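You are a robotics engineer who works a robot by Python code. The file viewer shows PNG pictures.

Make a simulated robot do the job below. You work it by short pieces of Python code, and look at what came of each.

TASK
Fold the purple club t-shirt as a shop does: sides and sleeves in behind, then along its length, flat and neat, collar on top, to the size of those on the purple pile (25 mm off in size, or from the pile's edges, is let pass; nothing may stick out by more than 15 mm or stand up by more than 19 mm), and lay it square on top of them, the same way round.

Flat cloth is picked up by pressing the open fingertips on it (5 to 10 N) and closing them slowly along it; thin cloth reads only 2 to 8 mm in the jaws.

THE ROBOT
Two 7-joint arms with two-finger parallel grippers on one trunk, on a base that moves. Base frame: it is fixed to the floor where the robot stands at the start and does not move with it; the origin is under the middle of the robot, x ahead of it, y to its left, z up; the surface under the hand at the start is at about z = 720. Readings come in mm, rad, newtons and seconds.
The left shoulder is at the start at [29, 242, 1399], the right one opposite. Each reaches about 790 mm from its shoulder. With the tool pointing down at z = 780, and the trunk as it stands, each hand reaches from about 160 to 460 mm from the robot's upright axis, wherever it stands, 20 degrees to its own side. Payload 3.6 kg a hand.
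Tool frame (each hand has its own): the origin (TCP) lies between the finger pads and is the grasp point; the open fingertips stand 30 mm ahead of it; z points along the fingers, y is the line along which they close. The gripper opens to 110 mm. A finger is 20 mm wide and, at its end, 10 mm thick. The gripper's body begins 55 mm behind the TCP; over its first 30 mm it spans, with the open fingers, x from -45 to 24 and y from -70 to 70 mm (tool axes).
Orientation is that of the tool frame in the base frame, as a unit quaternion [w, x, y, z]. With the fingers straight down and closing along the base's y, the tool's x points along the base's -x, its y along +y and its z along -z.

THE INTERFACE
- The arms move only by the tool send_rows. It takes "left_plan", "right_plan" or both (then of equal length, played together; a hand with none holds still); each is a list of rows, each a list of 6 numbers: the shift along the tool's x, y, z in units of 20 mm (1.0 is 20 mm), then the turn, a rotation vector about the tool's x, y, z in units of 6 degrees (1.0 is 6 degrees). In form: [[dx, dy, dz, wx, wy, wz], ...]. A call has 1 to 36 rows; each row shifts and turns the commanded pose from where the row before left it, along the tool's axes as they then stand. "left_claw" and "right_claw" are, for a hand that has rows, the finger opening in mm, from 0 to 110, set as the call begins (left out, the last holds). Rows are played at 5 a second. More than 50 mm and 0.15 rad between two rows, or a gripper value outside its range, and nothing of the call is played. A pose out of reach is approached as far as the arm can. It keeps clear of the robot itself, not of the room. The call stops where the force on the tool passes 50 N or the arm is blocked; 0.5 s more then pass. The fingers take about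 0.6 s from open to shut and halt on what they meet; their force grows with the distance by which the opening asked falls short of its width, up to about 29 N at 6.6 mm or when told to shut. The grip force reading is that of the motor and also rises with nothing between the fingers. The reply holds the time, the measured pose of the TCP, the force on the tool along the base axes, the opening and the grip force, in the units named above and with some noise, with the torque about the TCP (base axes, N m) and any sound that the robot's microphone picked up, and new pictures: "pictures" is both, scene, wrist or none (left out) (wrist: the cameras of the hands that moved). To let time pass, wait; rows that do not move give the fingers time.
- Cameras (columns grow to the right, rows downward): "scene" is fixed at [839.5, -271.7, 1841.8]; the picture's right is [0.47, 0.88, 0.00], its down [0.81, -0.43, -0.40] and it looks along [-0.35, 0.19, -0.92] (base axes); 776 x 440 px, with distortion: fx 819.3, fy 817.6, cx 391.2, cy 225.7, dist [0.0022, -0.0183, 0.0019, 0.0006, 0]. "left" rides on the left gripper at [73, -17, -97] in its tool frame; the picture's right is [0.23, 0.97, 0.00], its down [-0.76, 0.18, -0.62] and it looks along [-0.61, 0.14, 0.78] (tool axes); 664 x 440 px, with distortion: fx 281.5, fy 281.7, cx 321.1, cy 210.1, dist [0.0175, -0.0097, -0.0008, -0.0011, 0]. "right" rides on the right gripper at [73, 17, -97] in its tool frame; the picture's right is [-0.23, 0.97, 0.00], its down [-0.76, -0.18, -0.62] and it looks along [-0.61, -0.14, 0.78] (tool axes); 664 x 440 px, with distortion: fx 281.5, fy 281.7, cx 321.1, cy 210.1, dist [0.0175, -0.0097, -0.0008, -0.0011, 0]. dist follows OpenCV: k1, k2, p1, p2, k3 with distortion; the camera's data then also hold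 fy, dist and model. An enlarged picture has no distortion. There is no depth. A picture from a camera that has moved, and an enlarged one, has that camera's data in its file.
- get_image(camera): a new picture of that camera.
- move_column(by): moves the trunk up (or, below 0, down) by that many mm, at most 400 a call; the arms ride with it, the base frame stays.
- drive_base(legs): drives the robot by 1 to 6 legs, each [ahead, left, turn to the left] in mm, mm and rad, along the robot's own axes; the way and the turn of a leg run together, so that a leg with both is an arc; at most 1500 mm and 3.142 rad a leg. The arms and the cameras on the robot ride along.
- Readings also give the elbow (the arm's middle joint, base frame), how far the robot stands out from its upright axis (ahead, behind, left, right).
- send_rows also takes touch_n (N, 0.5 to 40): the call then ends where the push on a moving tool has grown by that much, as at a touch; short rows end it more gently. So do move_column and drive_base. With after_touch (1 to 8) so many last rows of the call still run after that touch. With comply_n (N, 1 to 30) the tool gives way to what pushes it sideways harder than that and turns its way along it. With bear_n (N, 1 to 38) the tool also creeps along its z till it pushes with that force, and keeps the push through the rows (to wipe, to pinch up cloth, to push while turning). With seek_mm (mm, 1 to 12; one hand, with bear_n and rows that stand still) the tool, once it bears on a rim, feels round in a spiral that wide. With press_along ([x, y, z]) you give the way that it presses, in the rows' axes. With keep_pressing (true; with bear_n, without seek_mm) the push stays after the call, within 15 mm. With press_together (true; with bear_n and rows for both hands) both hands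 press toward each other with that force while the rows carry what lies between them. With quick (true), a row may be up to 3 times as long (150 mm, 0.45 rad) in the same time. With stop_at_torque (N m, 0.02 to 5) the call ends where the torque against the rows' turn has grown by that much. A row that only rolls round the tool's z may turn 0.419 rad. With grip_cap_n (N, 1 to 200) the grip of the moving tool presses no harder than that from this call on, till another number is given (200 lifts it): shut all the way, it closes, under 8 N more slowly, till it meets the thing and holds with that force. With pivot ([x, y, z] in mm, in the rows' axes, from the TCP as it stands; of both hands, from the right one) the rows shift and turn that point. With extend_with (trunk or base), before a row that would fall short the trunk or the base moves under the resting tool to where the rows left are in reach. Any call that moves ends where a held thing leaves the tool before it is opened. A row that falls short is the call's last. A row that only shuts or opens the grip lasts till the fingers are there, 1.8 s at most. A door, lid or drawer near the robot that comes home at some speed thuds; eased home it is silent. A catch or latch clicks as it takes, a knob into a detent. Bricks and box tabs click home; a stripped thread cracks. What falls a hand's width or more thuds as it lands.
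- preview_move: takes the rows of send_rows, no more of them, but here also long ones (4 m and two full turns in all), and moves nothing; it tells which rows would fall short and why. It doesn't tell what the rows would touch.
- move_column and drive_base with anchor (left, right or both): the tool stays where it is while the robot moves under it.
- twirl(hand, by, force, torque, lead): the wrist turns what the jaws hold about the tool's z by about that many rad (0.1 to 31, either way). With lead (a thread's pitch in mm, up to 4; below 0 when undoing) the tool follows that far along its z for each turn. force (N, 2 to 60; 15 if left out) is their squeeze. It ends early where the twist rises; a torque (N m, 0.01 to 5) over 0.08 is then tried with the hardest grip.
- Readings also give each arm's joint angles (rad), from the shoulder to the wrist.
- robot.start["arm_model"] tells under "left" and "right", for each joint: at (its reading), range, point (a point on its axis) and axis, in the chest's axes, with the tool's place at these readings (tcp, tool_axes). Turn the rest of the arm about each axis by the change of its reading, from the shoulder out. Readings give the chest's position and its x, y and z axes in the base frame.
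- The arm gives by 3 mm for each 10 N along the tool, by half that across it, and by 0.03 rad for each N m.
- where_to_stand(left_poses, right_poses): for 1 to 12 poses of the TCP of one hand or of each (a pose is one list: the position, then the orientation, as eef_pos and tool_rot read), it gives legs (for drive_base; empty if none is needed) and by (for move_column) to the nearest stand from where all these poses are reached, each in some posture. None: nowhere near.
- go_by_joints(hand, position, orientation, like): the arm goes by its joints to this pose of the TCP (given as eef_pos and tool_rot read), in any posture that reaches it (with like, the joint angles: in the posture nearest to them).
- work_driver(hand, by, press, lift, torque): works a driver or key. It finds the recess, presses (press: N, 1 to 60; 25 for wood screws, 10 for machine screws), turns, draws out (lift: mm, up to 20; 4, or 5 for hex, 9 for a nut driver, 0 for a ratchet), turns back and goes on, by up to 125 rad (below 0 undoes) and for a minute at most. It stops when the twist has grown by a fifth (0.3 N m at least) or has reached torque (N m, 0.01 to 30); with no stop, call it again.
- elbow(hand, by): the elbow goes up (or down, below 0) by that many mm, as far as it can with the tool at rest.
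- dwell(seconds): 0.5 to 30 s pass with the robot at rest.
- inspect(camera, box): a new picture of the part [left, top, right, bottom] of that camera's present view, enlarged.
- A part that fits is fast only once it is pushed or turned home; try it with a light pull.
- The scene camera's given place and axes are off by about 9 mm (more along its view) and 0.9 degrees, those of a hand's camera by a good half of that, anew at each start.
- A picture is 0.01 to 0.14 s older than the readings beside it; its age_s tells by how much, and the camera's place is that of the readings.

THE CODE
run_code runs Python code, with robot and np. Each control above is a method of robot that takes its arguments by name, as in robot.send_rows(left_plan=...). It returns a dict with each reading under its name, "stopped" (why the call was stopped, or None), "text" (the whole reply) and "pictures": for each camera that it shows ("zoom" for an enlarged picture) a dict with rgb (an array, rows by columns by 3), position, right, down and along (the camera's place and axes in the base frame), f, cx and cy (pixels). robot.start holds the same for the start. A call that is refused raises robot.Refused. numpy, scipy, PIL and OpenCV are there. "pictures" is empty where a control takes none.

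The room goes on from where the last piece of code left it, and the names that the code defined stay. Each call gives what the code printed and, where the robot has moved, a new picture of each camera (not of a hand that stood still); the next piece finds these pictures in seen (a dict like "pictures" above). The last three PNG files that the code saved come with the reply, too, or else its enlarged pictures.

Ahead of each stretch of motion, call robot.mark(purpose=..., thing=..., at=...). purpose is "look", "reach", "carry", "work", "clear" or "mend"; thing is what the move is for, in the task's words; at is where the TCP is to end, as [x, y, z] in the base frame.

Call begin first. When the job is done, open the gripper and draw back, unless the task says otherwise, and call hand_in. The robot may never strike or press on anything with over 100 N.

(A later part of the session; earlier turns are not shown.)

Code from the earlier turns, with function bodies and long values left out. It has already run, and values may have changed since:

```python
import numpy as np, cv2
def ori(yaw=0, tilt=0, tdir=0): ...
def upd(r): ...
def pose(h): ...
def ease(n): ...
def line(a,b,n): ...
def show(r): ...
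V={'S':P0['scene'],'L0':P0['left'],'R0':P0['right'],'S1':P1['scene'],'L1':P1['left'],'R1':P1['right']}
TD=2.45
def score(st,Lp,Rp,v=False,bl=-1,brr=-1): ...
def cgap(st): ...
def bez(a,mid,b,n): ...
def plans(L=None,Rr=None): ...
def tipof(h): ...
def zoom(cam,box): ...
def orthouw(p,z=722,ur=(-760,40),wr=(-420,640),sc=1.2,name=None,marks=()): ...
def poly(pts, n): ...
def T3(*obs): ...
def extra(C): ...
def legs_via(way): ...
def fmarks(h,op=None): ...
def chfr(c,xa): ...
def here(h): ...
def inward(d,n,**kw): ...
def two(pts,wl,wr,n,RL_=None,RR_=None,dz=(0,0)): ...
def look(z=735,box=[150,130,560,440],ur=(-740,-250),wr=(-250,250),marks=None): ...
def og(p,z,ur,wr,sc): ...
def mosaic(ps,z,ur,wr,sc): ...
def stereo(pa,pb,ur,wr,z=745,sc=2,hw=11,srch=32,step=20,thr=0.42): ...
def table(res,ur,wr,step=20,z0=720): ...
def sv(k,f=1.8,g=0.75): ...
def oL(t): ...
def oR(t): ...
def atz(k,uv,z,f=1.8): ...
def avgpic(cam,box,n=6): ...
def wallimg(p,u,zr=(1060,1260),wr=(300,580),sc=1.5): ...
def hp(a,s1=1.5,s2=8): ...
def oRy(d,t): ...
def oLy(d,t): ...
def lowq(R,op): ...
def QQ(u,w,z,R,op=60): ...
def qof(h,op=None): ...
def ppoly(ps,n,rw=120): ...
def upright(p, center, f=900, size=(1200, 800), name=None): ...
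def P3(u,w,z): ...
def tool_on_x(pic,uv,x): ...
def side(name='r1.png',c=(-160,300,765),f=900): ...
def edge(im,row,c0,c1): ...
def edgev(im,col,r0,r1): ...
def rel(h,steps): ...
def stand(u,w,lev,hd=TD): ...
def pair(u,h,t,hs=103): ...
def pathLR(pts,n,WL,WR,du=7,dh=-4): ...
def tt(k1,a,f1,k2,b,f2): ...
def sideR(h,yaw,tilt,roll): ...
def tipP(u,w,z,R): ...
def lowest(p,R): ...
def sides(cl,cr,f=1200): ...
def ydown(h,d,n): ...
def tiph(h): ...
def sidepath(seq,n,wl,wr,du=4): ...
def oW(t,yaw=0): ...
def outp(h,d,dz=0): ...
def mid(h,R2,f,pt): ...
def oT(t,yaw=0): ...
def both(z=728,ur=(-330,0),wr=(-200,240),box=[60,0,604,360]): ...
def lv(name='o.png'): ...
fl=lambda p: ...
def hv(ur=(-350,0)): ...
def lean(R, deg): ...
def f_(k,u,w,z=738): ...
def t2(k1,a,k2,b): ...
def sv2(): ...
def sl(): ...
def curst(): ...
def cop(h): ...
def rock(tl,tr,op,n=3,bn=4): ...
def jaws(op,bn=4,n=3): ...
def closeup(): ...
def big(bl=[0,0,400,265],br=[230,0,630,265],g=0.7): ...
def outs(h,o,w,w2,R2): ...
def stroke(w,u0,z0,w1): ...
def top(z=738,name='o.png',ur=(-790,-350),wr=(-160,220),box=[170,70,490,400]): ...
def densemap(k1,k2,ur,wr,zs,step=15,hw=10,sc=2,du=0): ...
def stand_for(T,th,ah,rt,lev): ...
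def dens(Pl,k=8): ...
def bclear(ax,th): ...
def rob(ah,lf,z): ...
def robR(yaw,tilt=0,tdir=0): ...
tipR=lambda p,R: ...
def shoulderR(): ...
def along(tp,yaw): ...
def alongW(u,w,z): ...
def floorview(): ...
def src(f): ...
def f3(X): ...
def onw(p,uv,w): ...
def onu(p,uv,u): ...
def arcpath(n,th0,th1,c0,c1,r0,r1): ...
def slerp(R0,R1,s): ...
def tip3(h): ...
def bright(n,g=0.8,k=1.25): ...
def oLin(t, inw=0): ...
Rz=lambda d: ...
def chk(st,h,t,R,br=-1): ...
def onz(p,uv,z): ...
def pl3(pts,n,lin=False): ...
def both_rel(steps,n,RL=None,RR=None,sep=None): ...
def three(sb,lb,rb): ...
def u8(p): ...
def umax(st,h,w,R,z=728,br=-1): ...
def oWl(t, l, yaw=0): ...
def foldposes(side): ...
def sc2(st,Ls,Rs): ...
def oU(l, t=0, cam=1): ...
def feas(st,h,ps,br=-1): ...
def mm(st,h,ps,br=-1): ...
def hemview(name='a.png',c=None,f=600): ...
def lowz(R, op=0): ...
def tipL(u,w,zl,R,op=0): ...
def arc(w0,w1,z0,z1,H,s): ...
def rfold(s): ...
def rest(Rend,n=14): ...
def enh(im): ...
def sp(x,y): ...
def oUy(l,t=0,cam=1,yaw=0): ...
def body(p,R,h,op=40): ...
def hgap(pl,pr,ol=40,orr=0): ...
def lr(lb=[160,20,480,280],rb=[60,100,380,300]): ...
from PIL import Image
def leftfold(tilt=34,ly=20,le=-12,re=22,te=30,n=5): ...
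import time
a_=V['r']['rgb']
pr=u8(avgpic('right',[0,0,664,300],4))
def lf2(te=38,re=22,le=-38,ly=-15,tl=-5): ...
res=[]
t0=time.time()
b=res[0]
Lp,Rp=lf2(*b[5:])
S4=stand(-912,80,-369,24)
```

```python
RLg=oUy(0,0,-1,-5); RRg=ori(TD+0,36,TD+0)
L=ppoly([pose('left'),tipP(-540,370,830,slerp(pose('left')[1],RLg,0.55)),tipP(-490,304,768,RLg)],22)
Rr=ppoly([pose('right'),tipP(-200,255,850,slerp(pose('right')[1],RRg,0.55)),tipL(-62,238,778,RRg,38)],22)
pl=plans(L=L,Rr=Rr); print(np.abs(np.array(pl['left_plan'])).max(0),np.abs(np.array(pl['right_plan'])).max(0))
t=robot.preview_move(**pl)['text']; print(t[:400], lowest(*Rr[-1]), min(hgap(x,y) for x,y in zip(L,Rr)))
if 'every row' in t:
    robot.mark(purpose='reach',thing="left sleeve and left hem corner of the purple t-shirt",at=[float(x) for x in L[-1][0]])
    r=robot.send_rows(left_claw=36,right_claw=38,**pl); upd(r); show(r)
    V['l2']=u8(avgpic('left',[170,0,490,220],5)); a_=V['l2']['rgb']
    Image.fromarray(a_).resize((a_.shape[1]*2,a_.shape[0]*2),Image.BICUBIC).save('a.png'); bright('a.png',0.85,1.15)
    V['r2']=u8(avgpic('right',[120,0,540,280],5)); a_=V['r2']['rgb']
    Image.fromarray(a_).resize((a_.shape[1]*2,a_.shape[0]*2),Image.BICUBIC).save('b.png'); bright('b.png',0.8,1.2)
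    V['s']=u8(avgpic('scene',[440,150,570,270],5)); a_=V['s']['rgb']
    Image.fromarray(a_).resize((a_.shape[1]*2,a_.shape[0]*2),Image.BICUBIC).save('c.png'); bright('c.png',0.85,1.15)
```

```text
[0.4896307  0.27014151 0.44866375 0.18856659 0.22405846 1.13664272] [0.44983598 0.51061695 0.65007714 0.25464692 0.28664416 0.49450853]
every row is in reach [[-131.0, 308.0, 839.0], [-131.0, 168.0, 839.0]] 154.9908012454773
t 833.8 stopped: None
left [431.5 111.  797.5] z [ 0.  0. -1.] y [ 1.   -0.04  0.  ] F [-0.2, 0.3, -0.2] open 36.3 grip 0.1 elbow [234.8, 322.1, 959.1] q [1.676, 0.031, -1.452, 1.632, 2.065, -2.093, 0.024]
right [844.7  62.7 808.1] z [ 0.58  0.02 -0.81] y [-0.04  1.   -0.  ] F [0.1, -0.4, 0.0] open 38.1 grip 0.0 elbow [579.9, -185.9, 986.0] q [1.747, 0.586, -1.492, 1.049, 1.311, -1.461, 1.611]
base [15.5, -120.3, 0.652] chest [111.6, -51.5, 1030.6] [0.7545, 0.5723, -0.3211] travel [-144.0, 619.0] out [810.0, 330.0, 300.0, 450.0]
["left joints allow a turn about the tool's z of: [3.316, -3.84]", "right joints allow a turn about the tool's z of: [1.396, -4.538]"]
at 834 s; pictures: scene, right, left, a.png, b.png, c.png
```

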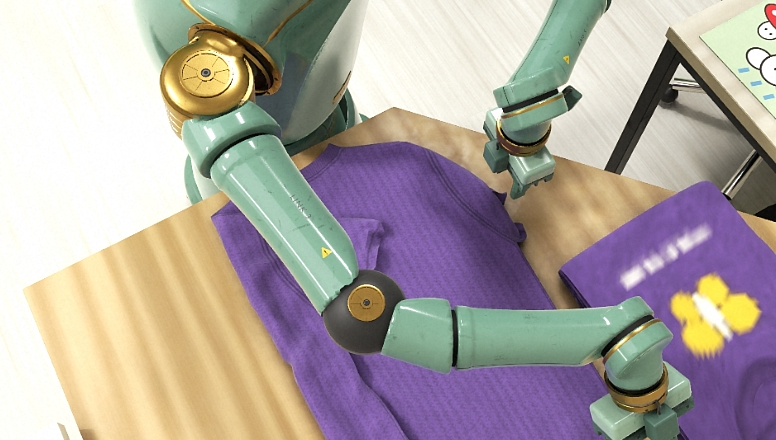

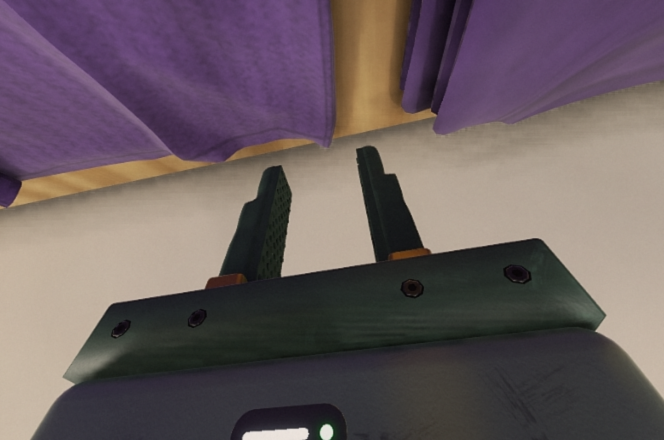

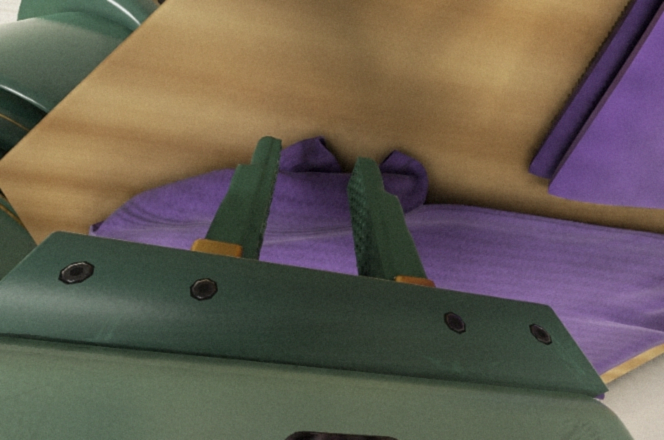

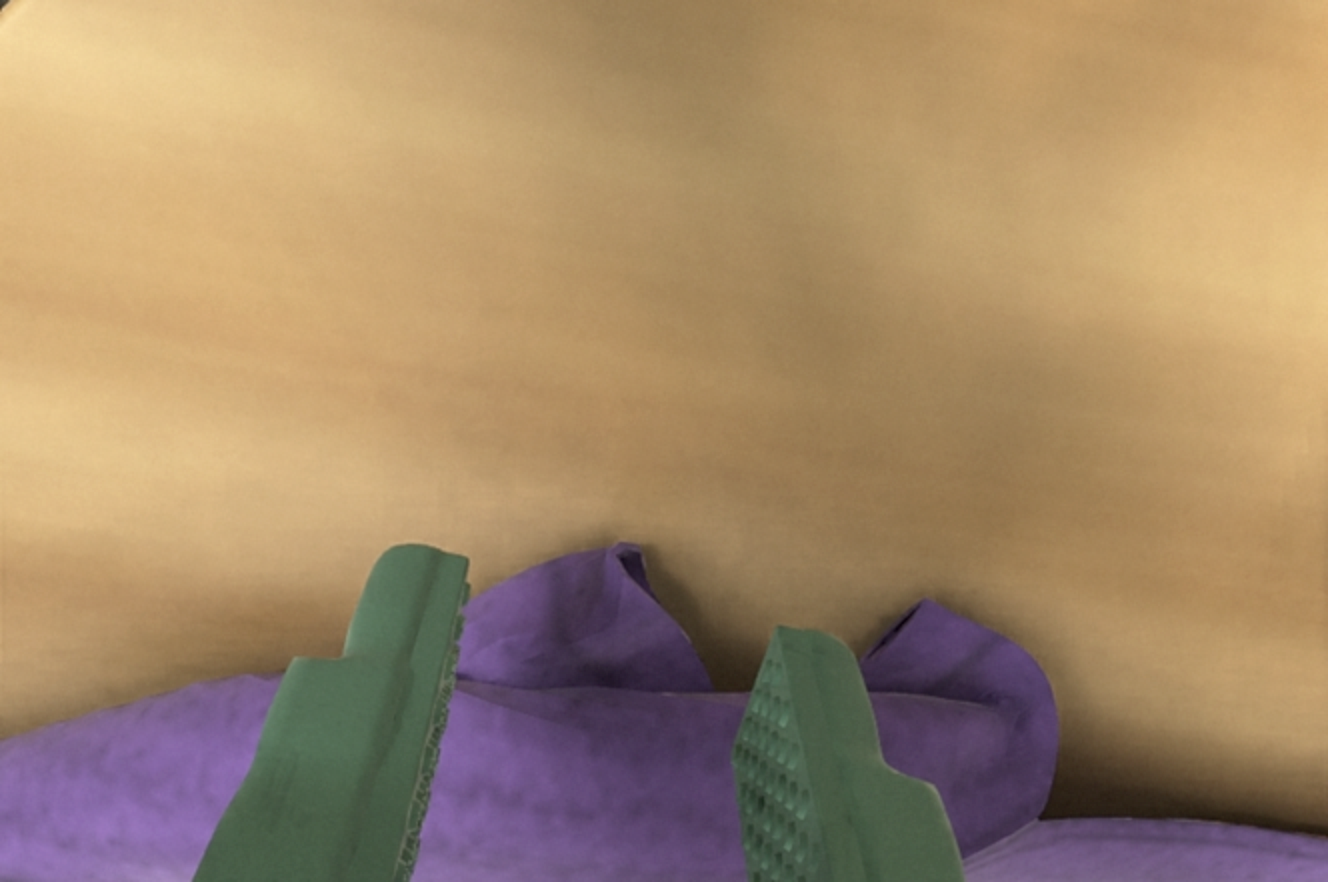

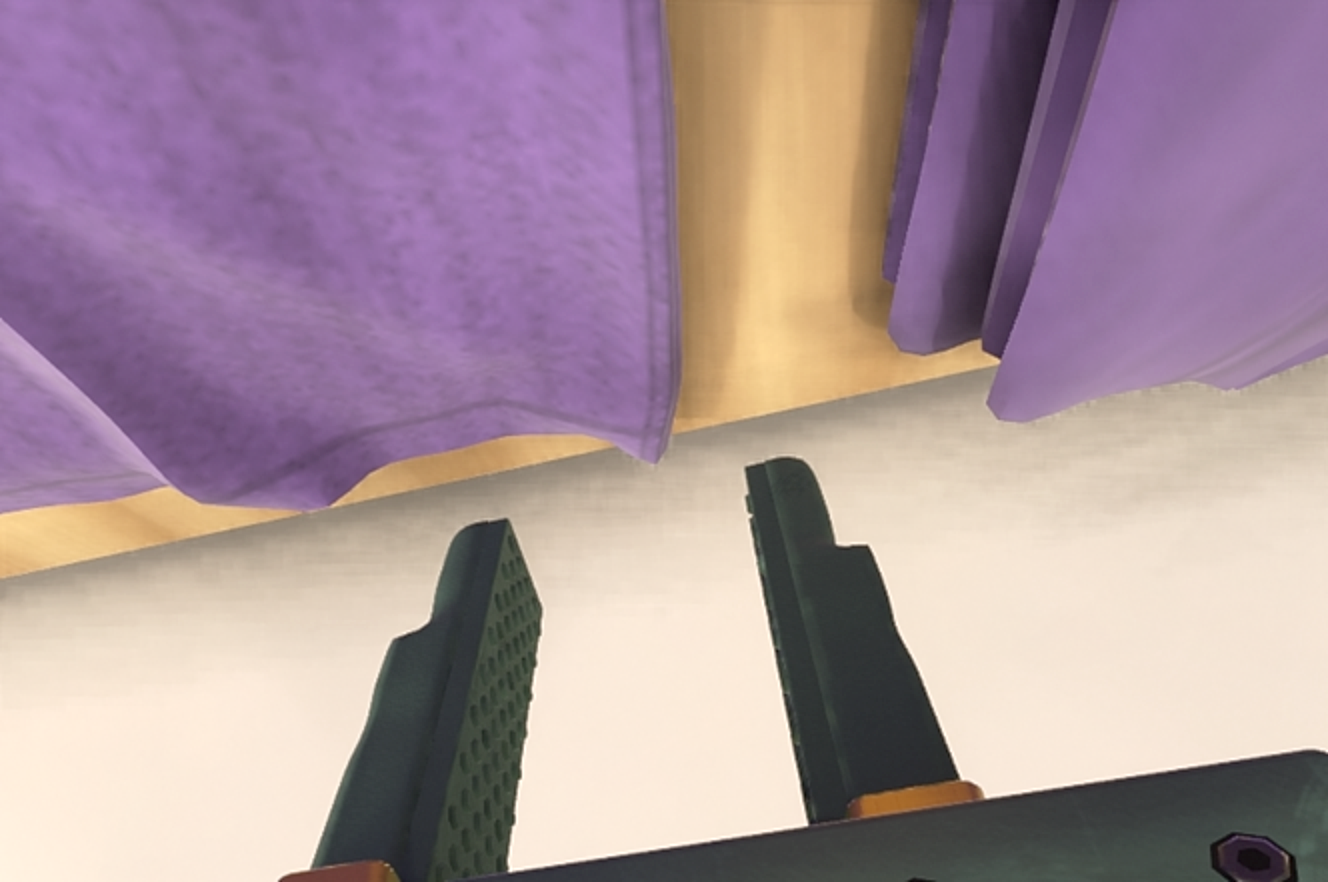

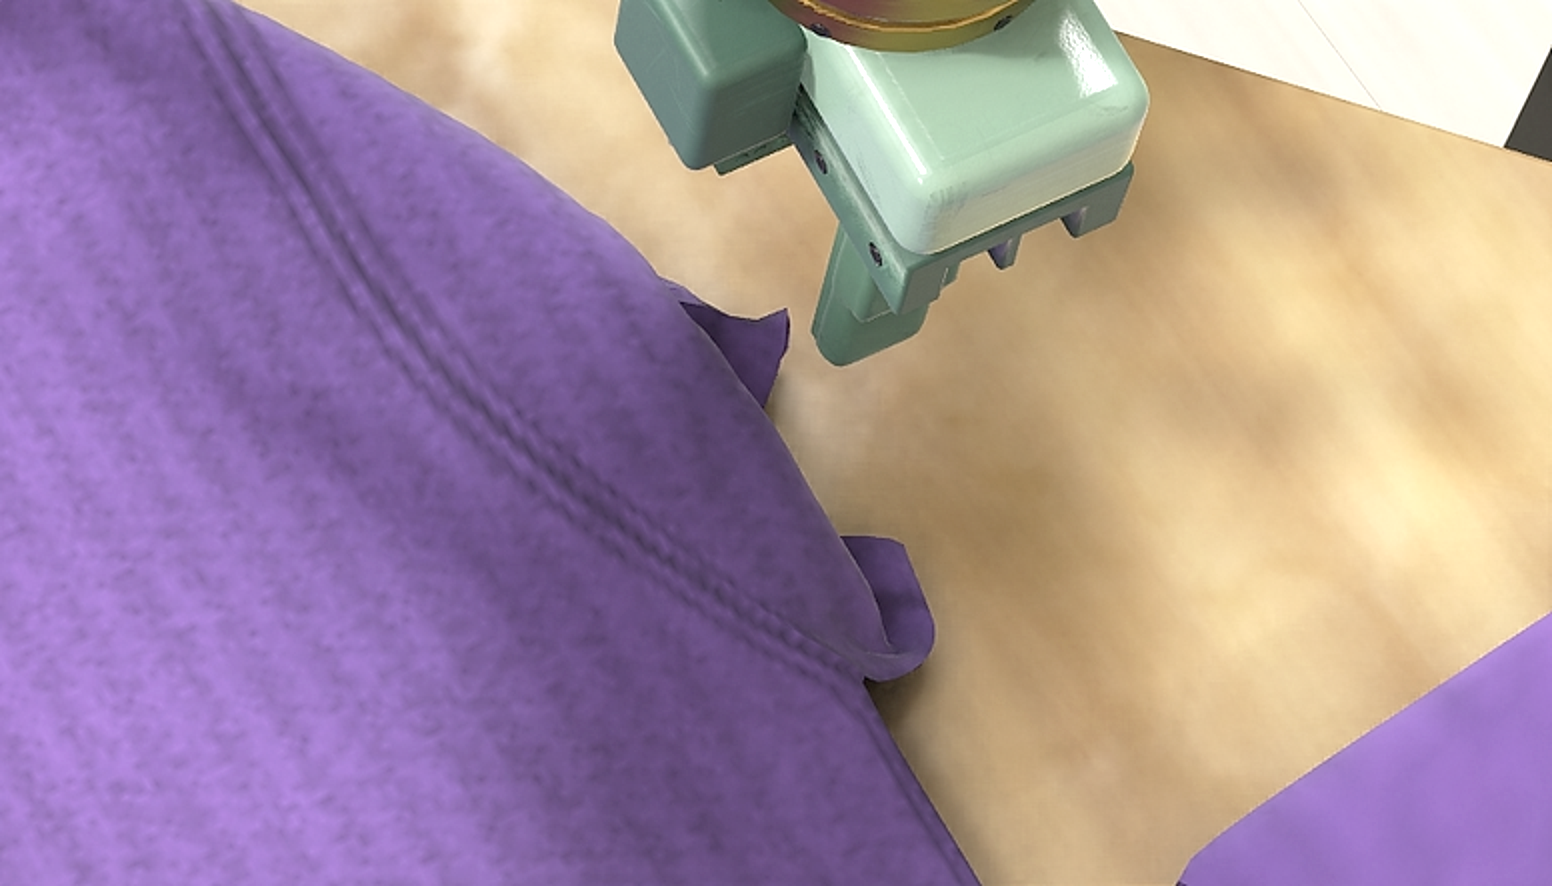

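```python
print('tip',tt('s',(787,310),2,'l2',(630,543),2),tt('l',(765,522),2,'l2',(630,543),2))
print('low',tt('s',(903,545),2,'l2',(925,600),2),tt('l',(678,660),2,'l2',(925,600),2))
print('roll edge', [np.round(f3(onz(V['s'],np.array(q)/2,738))).tolist() for q in [(680,303),(730,360),(768,410)]],[np.round(f3(onz(V['l2'],np.array(q)/2,724))).tolist() for q in [(470,600),(630,543),(712,690),(560,688)]])
print('hem corner',tt('r',(640,650),2,'r2',(655,463),2))
print('seam',[np.round(f3(onz(V['r2'],np.array(q)/2,728))).tolist() for q in [(665,20),(678,200),(680,380)]])
print('pile',tt('r',(925,615),2,'r2',(885,278),2),tt('r',(905,665),2,'r2',(893,340),2),tt('r',(945,745),2,'r2',(988,405),2))
print('wave',tt('r',(268,508),2,'r2',(328,506),2),tt('r',(135,430),2,'r2',(165,485),2))
```

```text
tip ([-487.2, 302.1, 735.2], [[5.0, 3.0], [-7.7, 3.1]]) ([-483.5, 297.7, 718.3], [[-3.1, -2.7], [1.4, -5.0]])
low ([-436.4, 296.3, 726.0], [[1.1, 0.3], [-1.4, 0.7]]) ([-431.1, 292.7, 713.0], [[-3.3, -2.8], [2.0, -5.4]])
roll edge [[-501.0, 282.0, 738.0], [-485.0, 284.0, 738.0], [-471.0, 285.0, 738.0]] [[-508.0, 285.0, 724.0], [-484.0, 298.0, 724.0], [-466.0, 274.0, 724.0], [-492.0, 271.0, 724.0]]
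hem corner ([-20.6, 237.7, 746.5], [[0.4, 2.0], [-1.6, -1.7]])
seam [[-105.0, 257.0, 728.0], [-73.0, 254.0, 728.0], [-20.0, 247.0, 728.0]]
pile ([-282.8, 236.8, 906.5], [[-7.2, -3.6], [-10442.5, -10139.0]]) ([-70.5, 284.7, 762.6], [[-3.6, -1.4], [5.7, -0.9]]) ([-20.0, 311.6, 749.4], [[-4.2, 0.6], [4.6, -3.1]])
wave ([-22.0, 159.5, 739.0], [[-1.2, 4.2], [-2.1, -3.8]]) ([-46.0, 136.5, 743.0], [[1.2, -2.1], [0.9, 2.0]])
at 834 s; pictures: none, as the robot has not moved
```

```python
a=tipP(-488,300,735,RLg); b=tipP(-488,295,724,RLg); c=tipP(-488,294.5,716,RLg)
r=robot.send_rows(**plans(L=ppoly([pose('left'),a,b],7))); upd(r)
r=robot.send_rows(touch_n=2.5,**plans(L=line(pose('left'),c,5))); upd(r); print(r['stopped'],tip3('left'))
r=robot.send_rows(left_plan=[[0]*6]*7,left_claw=0,grip_cap_n=25,bear_n=4); upd(r); show(r); print(tip3('left'))
V['l2']=u8(avgpic('left',[170,40,490,260],3)); a_=V['l2']['rgb']
Image.fromarray(a_).resize((a_.shape[1]*2,a_.shape[0]*2),Image.BICUBIC).save('a.png'); bright('a.png',0.85,1.15)
```

```text
stopped in row 4 (left hand): the force on the tool changed by as much as was asked; the commanded pose now lies on the row's line, as far along as the tool got [-487.71728188  295.15065435  722.30059991]
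t 839.4 stopped: None
left [433.7 103.1 752.2] z [-0.  0. -1.] y [ 1.   -0.05 -0.  ] F [-1.0, 0.0, 4.1] open 3.0 grip 23.0 elbow [231.9, 308.8, 923.0] q [1.557, 0.005, -1.466, 1.583, 1.927, -2.065, -0.03]
right [844.4  62.6 808.4] z [ 0.58  0.02 -0.81] y [-0.04  1.   -0.  ] F [0.1, -0.5, 0.3] open 38.1 grip 0.0 elbow [579.9, -186.1, 985.0] q [1.749, 0.588, -1.492, 1.051, 1.312, -1.461, 1.611]
base [15.5, -120.3, 0.652] chest [111.4, -51.6, 1030.4] [0.7545, 0.5723, -0.3211] travel [-144.0, 619.0] out [800.0, 330.0, 300.0, 450.0]
["left joints allow a turn about the tool's z of: [3.316, -3.84]"]
[-487.86962231  295.16846426  722.20005998]
at 839 s; pictures: scene, left, a.png
```

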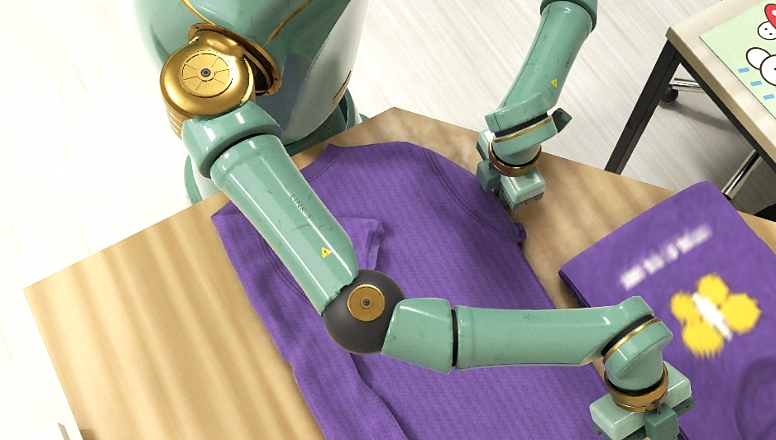

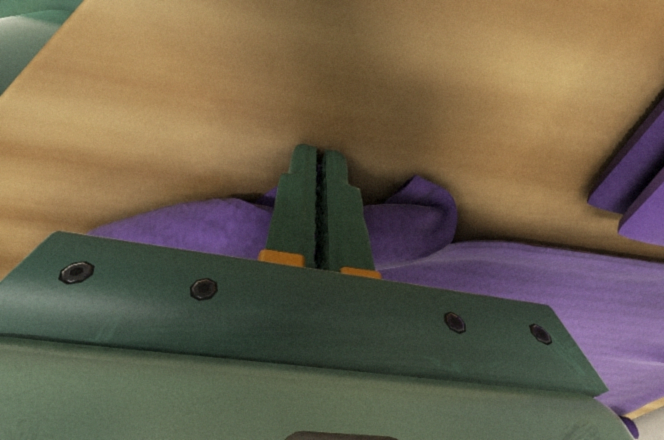

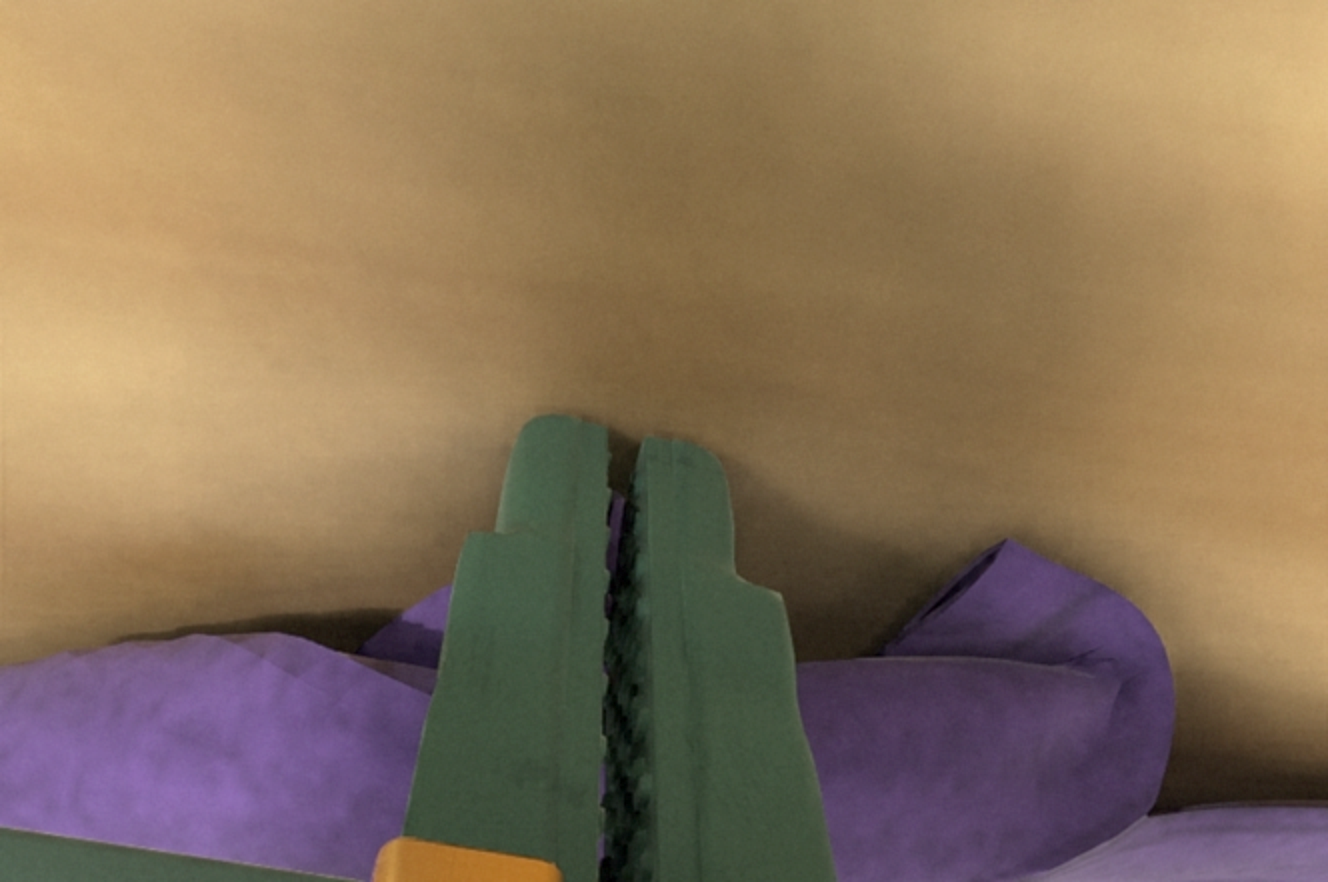

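```python
e=tipP(-500,380,748,oUy(-10,-3,-1,-5))
ps=ppoly([pose('left'),tipP(-489,305,731,RLg),tipP(-494,345,737,oUy(-5,-1,-1,-5)),e],12)
t=robot.preview_move(**plans(L=ps))['text']; print(t[:200])
if 'every row' in t:
    robot.mark(purpose='work',thing="left sleeve of the purple t-shirt",at=[float(x) for x in e[0]])
    r=robot.send_rows(**plans(L=ps)); upd(r); show(r)
    V['s']=u8(avgpic('scene',[400,110,600,280],5)); a_=V['s']['rgb']
    Image.fromarray(a_).resize((a_.shape[1]*2,a_.shape[0]*2),Image.BICUBIC).save('c.png'); bright('c.png',0.85,1.15)
```

```text
every row is in reach
t 842.1 stopped: None
left [419.3 193.3 776.1] z [-0.04 -0.18 -0.98] y [ 1.   -0.05 -0.04] F [-0.1, 0.0, -0.4] open 3.0 grip 22.7 elbow [180.0, 372.9, 925.0] q [1.546, 0.267, -1.314, 1.616, 2.094, -2.047, -0.278]
right [844.6  62.8 808.2] z [ 0.58  0.02 -0.81] y [-0.04  1.   -0.  ] F [0.2, -0.4, 0.4] open 38.1 grip 0.1 elbow [579.9, -186.1, 985.0] q [1.749, 0.588, -1.492, 1.051, 1.312, -1.461, 1.611]
base [15.5, -120.3, 0.652] chest [111.6, -51.2, 1030.3] [0.7545, 0.5722, -0.3215] travel [-144.0, 619.0] out [810.0, 330.0, 360.0, 450.0]
["left joints allow a turn about the tool's z of: [3.142, -4.189]"]
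at 842 s; pictures: scene, left, c.png
```

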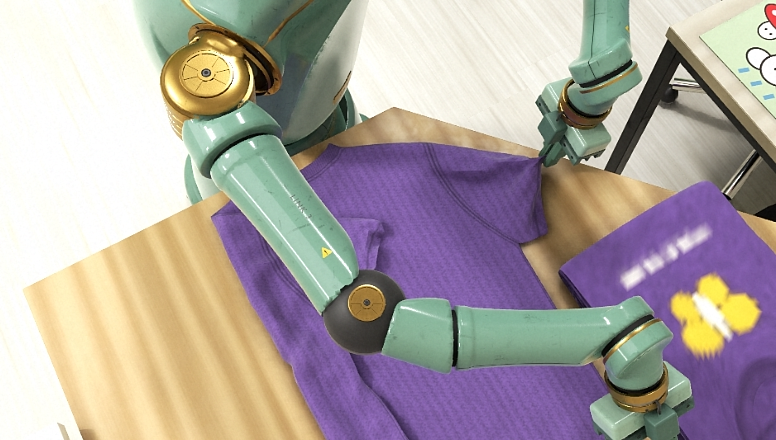

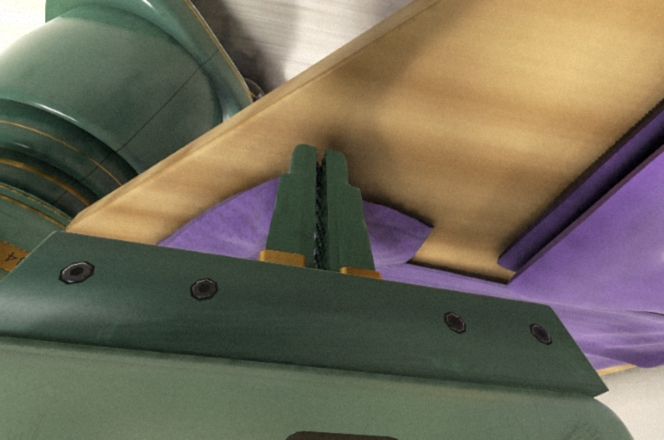

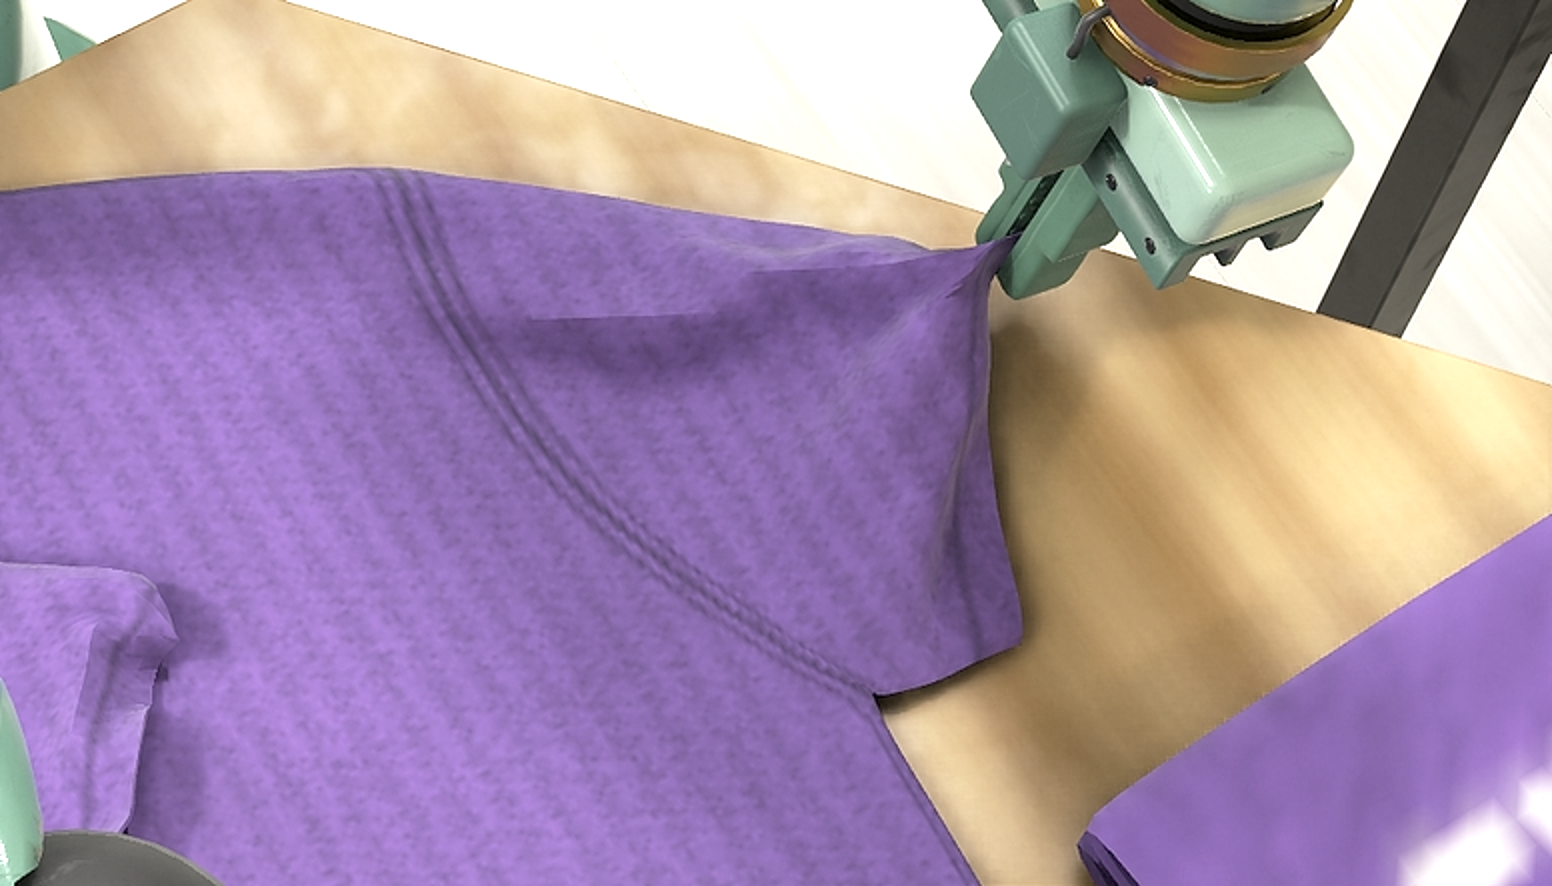

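```python
a=tipL(-32,244,731,RRg,38); c=tipL(-32,244,717,RRg,38)
ps=line(pose('right'),a,7)
t=robot.preview_move(**plans(Rr=ps+line(a,c,4)))['text']; print(t[:300], lowest(*c))
if 'every row' in t:
    robot.mark(purpose='reach',thing="left hem corner of the purple t-shirt",at=[float(x) for x in c[0]])
    r=robot.send_rows(**plans(Rr=ps)); upd(r); print(r['right_wrist_force'])
    V['r2']=u8(avgpic('right',[120,20,540,300],3)); a_=V['r2']['rgb']
    Image.fromarray(a_).resize((a_.shape[1]*2,a_.shape[0]*2),Image.BICUBIC).save('b.png'); bright('b.png',0.8,1.2)
    r=robot.send_rows(touch_n=2.5,**plans(Rr=line(pose('right'),c,6))); upd(r); print(r['stopped'],tip3('right'))
    r=robot.send_rows(right_plan=[[0]*6]*7,right_claw=0,grip_cap_n=25,bear_n=4); upd(r); show(r); print(tip3('right'))
    V['r3']=u8(avgpic('right',[120,20,540,300],3)); a_=V['r3']['rgb']
    Image.fromarray(a_).resize((a_.shape[1]*2,a_.shape[0]*2),Image.BICUBIC).save('a.png'); bright('a.png',0.8,1.2)
```

```text
every row is in reach [[-101.0, 314.0, 778.0], [-101.0, 174.0, 778.0]]
[0.1, -0.5, 0.2]
stopped in row 5 (right hand): the force on the tool changed by as much as was asked; the commanded pose now lies on the row's line, as far along as the tool got [-32.02614135 242.69230048 730.2063277 ]
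t 848.7 stopped: None
left [418.9 193.  776.2] z [-0.04 -0.18 -0.98] y [ 1.   -0.05 -0.04] F [-0.3, 0.3, -0.3] open 3.0 grip 23.3 elbow [180.0, 372.9, 925.0] q [1.546, 0.267, -1.314, 1.616, 2.094, -2.047, -0.276]
right [874.3  70.6 753.9] z [ 0.59  0.02 -0.8 ] y [-0.04  1.   -0.  ] F [0.4, 0.0, 4.4] open 2.1 grip 28.8 elbow [564.0, -141.1, 958.9] q [1.665, 0.428, -1.48, 0.688, 1.218, -1.213, 1.401]
base [15.5, -120.3, 0.652] chest [111.2, -51.4, 1030.4] [0.7546, 0.5723, -0.321] travel [-144.0, 619.0] out [820.0, 330.0, 360.0, 400.0]
["right joints allow a turn about the tool's z of: [1.571, -4.363]"]
[-31.19013681 243.77308413 729.77498314]
at 849 s; pictures: scene, right, b.png, a.png
```

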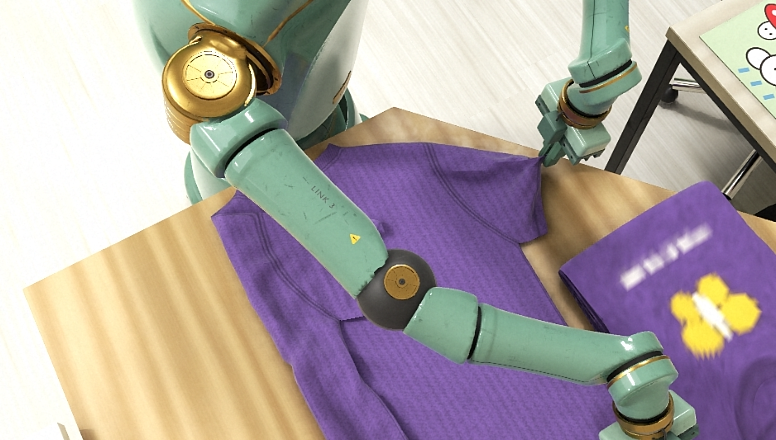

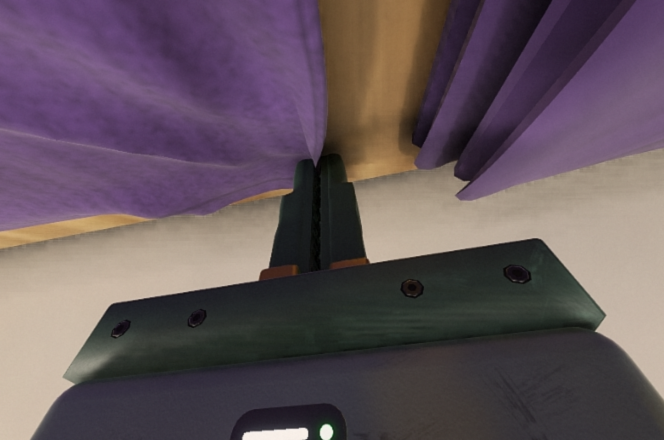

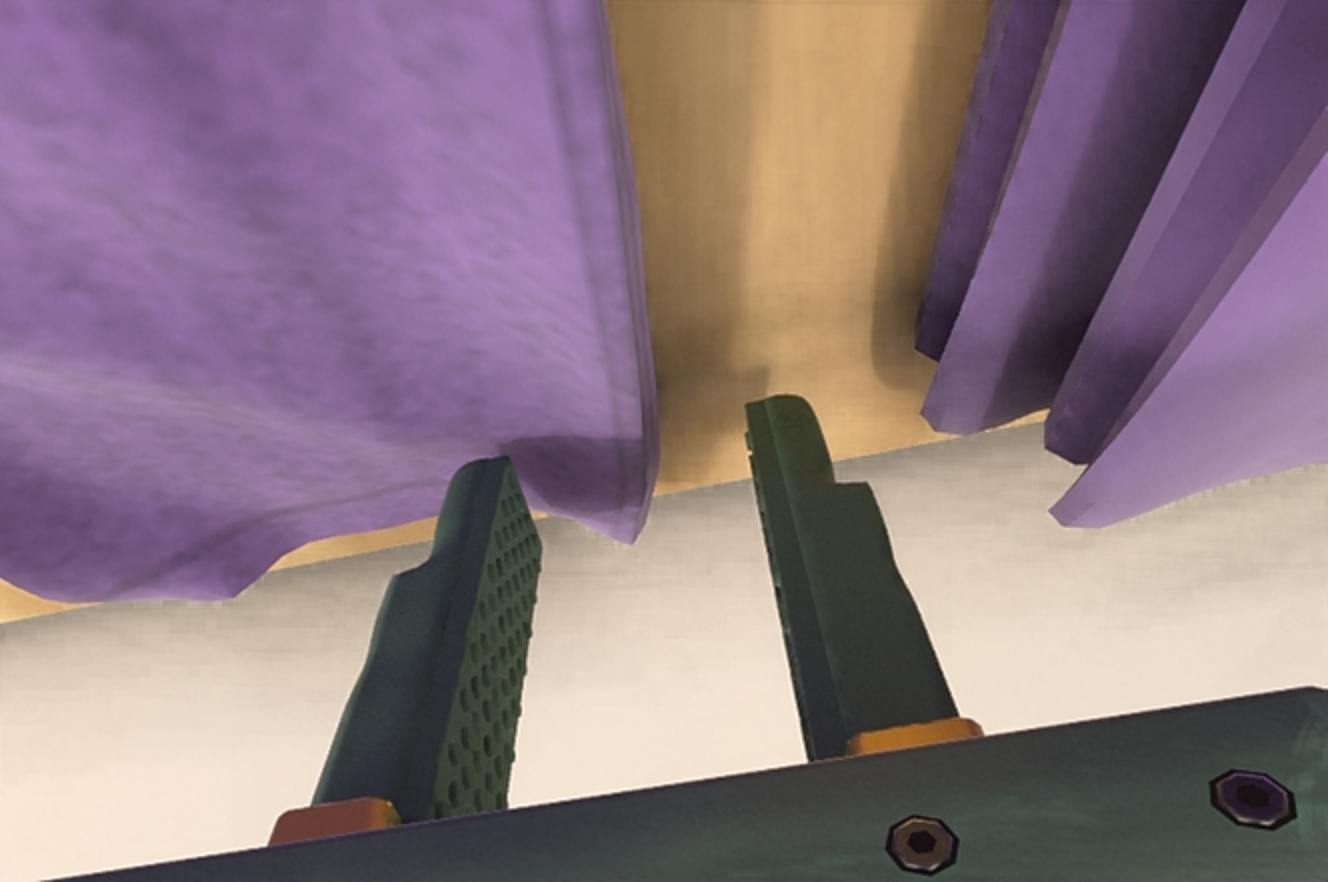

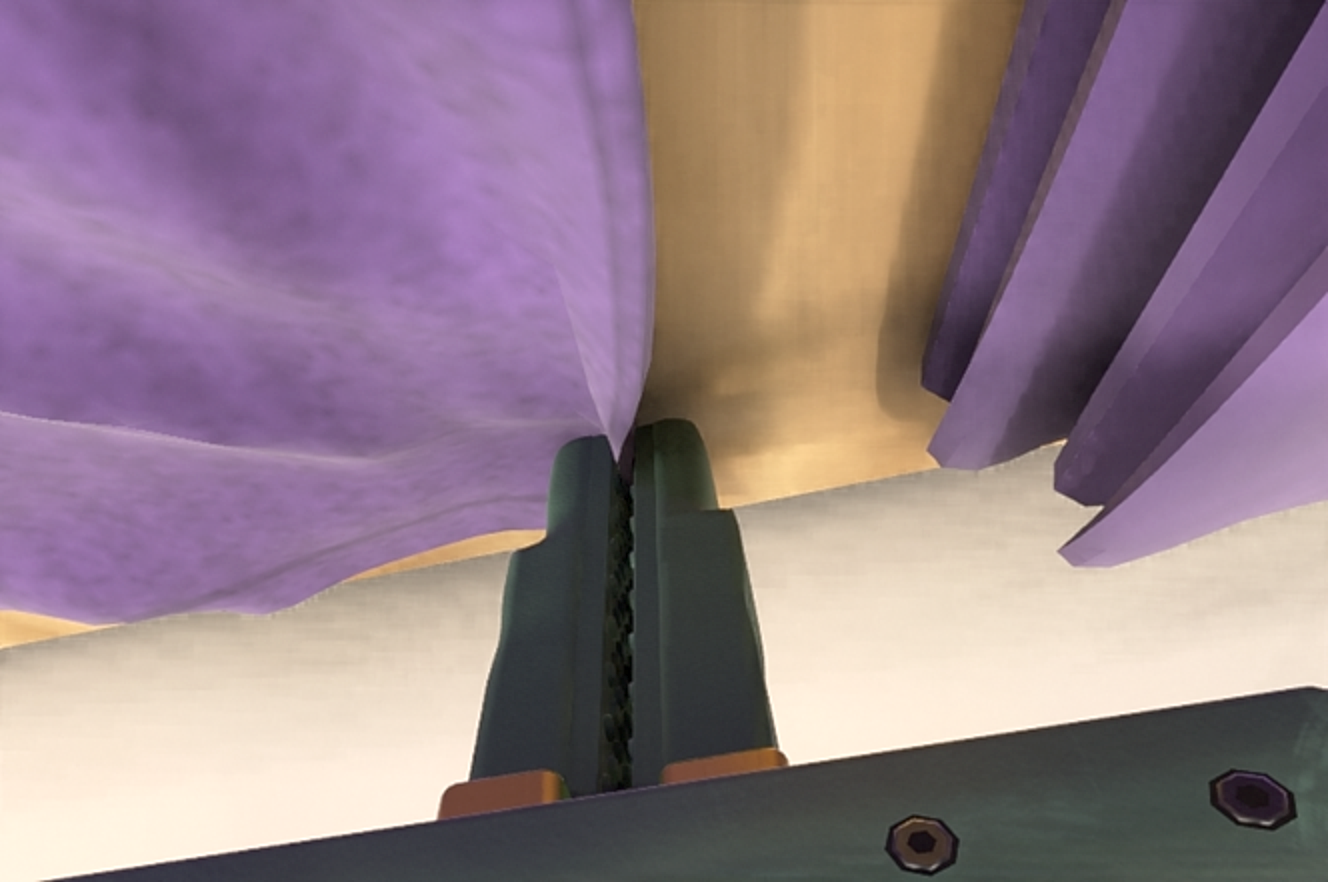

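```python
n=18
Lw=[pose('left'),tipP(-507,372,797,oUy(-14,-4,-1,-3)),tipP(-512,315,878,oUy(-18,-5,-1,0)),tipP(-514,245,922,oUy(-20,-5,-1,0)),tipP(-514,190,930,oUy(-22,-5,-1,0))]
Rw=[pose('right'),tipL(-30,240,744,oWl(36,2,0)),tipL(-29,222,771,oWl(37,5,0)),tipL(-28,200,787,oWl(38,8,0)),tipL(-28,180,791,oWl(38,11,0))]
def along(W,n):
    out=[]
    for e in ease(n):
        x=min(e,1)*(len(W)-1); i=min(int(x),len(W)-2); f=x-i
        out.append((W[i][0]*(1-f)+W[i+1][0]*f,slerp(W[i][1],W[i+1][1],f)))
    return out
L=along(Lw,n); Rr=along(Rw,n)
pl=plans(L=L,Rr=Rr); t=robot.preview_move(**pl)['text']; print(t[:400])
if 'every row' in t:
    robot.mark(purpose='work',thing="left side and sleeve of the purple t-shirt",at=[float(x) for x in tipP(-514,-30,745,RLg)[0]])
    r=robot.send_rows(**pl); upd(r); show(r)
    V['s']=u8(avgpic('scene',[330,100,620,440],4)); a_=V['s']['rgb']
    Image.fromarray(a_).resize((int(a_.shape[1]*1.6),int(a_.shape[0]*1.6)),Image.BICUBIC).save('c.png'); bright('c.png',0.85,1.15)
```

```text
every row is in reach
t 852.9 stopped: None
left [413.8   7.9 957.3] z [-0.07 -0.37 -0.92] y [ 1.    0.01 -0.08] F [0.1, 0.5, -0.6] open 3.0 grip 22.9 elbow [256.9, 297.0, 1047.0] q [1.939, -0.079, -1.265, 1.574, 2.492, -1.92, 0.131]
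right [881.1   1.9 819.5] z [ 0.6   0.18 -0.78] y [-0.04  0.98  0.19] F [-0.3, -0.4, 0.1] open 1.9 grip 29.5 elbow [581.0, -255.1, 980.1] q [1.681, 0.803, -1.372, 1.145, 1.274, -1.227, 1.478]
base [15.5, -120.2, 0.652] chest [111.5, -51.6, 1031.0] [0.7547, 0.5725, -0.3206] travel [-144.0, 619.0] out [790.0, 330.0, 300.0, 510.0]
["left joints allow a turn about the tool's z of: [3.84, -3.316]", "right joints allow a turn about the tool's z of: [1.571, -4.538]"]
at 853 s; pictures: scene, right, left, c.png
```

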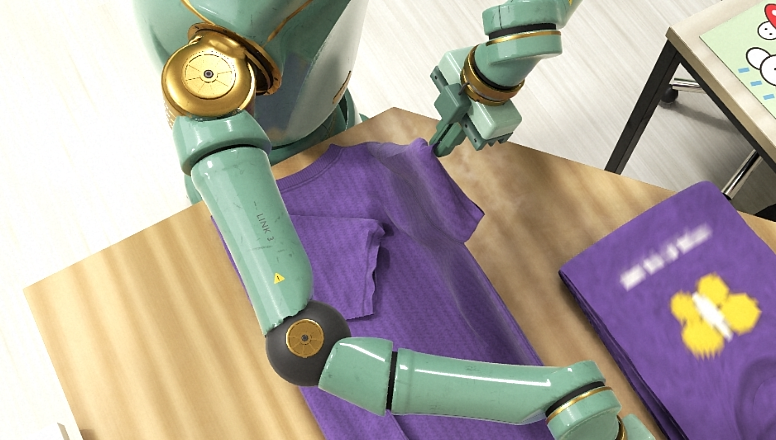

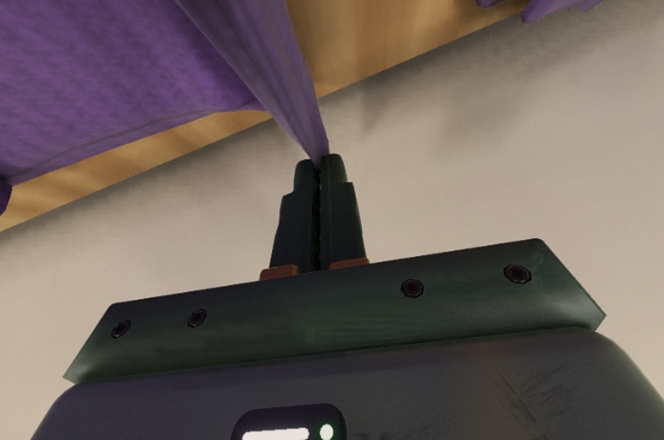

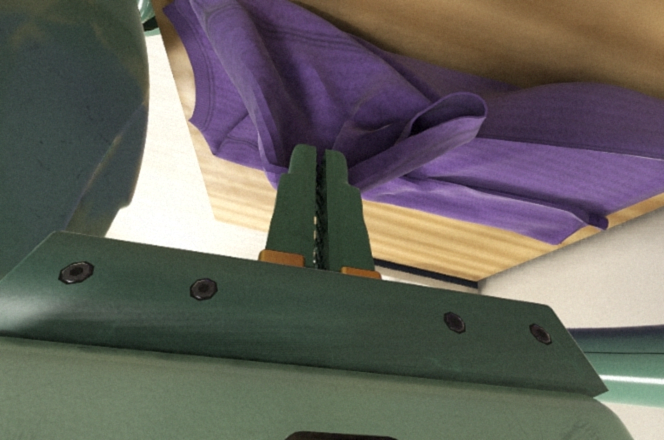

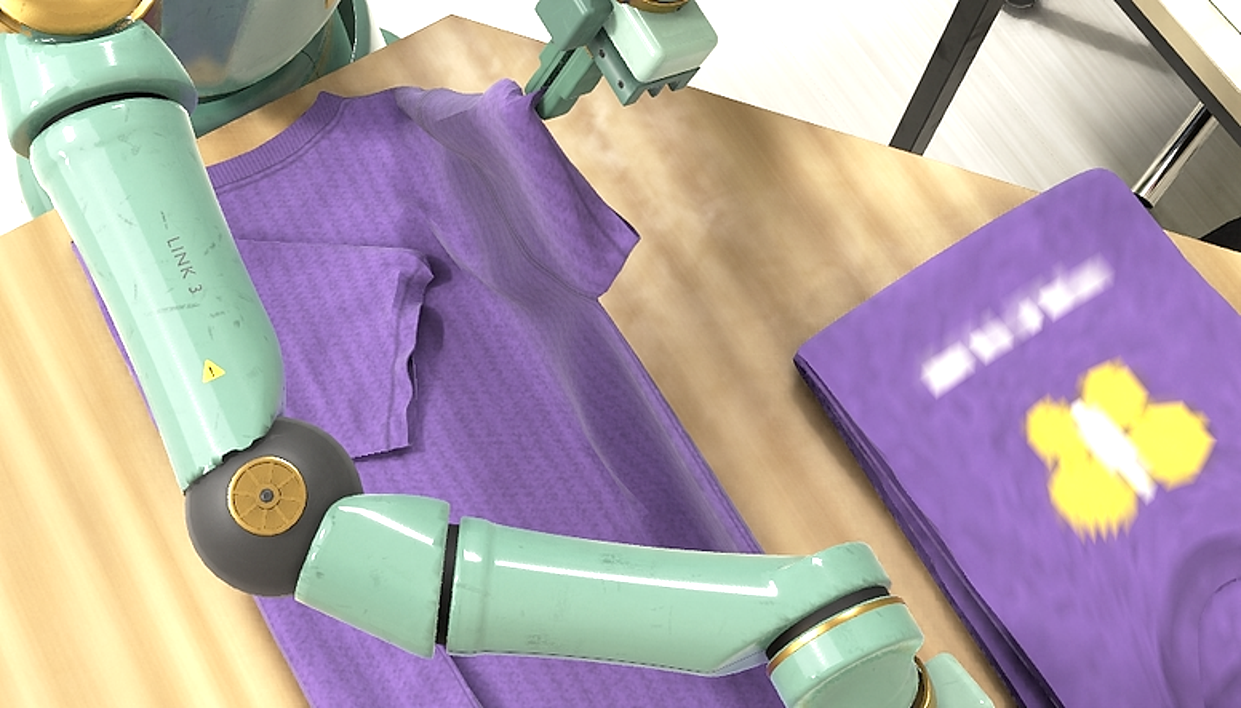

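```python
legs=legs_via([S4[:3]]); print(legs)
r=robot.drive_base(legs=legs,anchor='both'); upd(r); show(r); print(tip3('left'),tip3('right'),curst())
Lw=[pose('left'),tipP(-514,132,897,oUy(-27,-5,-1,0)),tipP(-514,75,842,oUy(-32,-5,-1,0)),tipP(-514,25,793,oUy(-35,-5,-1,0)),tipP(-514,-18,755,oUy(-36,-5,-1,0))]
Rw=[pose('right'),tipL(-28,160,783,oWl(39,14,0)),tipL(-28,142,768,oWl(40,17,0)),tipL(-28,128,753,oWl(40,18,0)),tipL(-28,118,741,oWl(40,18,0))]
L=along(Lw,18); Rr=along(Rw,18)
pl=plans(L=L,Rr=Rr); t=robot.preview_move(**pl)['text']; print(t[:400], lowest(*Rr[-1]), lowest(*L[-1]))
```

```text
chest gaps [39, 39, 38, 38, 37, 37, 36, 36, 36, 35]
[[-1.875338855410132, -10.26014439595835, -0.2331209795213609]]
t 855.7 stopped: None
left [414.    8.9 957.7] z [-0.07 -0.38 -0.92] y [ 1.    0.01 -0.08] F [0.0, 0.3, -0.6] open 3.0 grip 23.1 elbow [303.0, 326.0, 1044.2] q [1.936, 0.291, -1.251, 1.887, 2.506, -1.857, 0.274]
right [881.5   1.5 819.4] z [ 0.6   0.18 -0.78] y [-0.04  0.98  0.19] F [-0.6, -0.6, 0.0] open 1.9 grip 29.1 elbow [543.1, -217.2, 981.1] q [1.742, 0.241, -1.358, 0.627, 1.276, -1.129, 1.237]
base [25.5, -131.0, 0.414] chest [129.2, -83.6, 1029.7] [0.8664, 0.3815, -0.3221] travel [-143.0, 620.0] out [870.0, 320.0, 370.0, 360.0]
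[-514.22807286  190.6194221   930.01231204] [-26.52098304 179.10656478 796.05367689] (25.5, -131.0, np.float64(23.72045271841608), -369.5)
every row is in reach [[-101.0, 36.0, 776.0], [-120.0, 29.0, 798.0]] [[-437.0, 48.0, 804.0], [-576.0, 55.0, 814.0]]
at 856 s; pictures: scene
```

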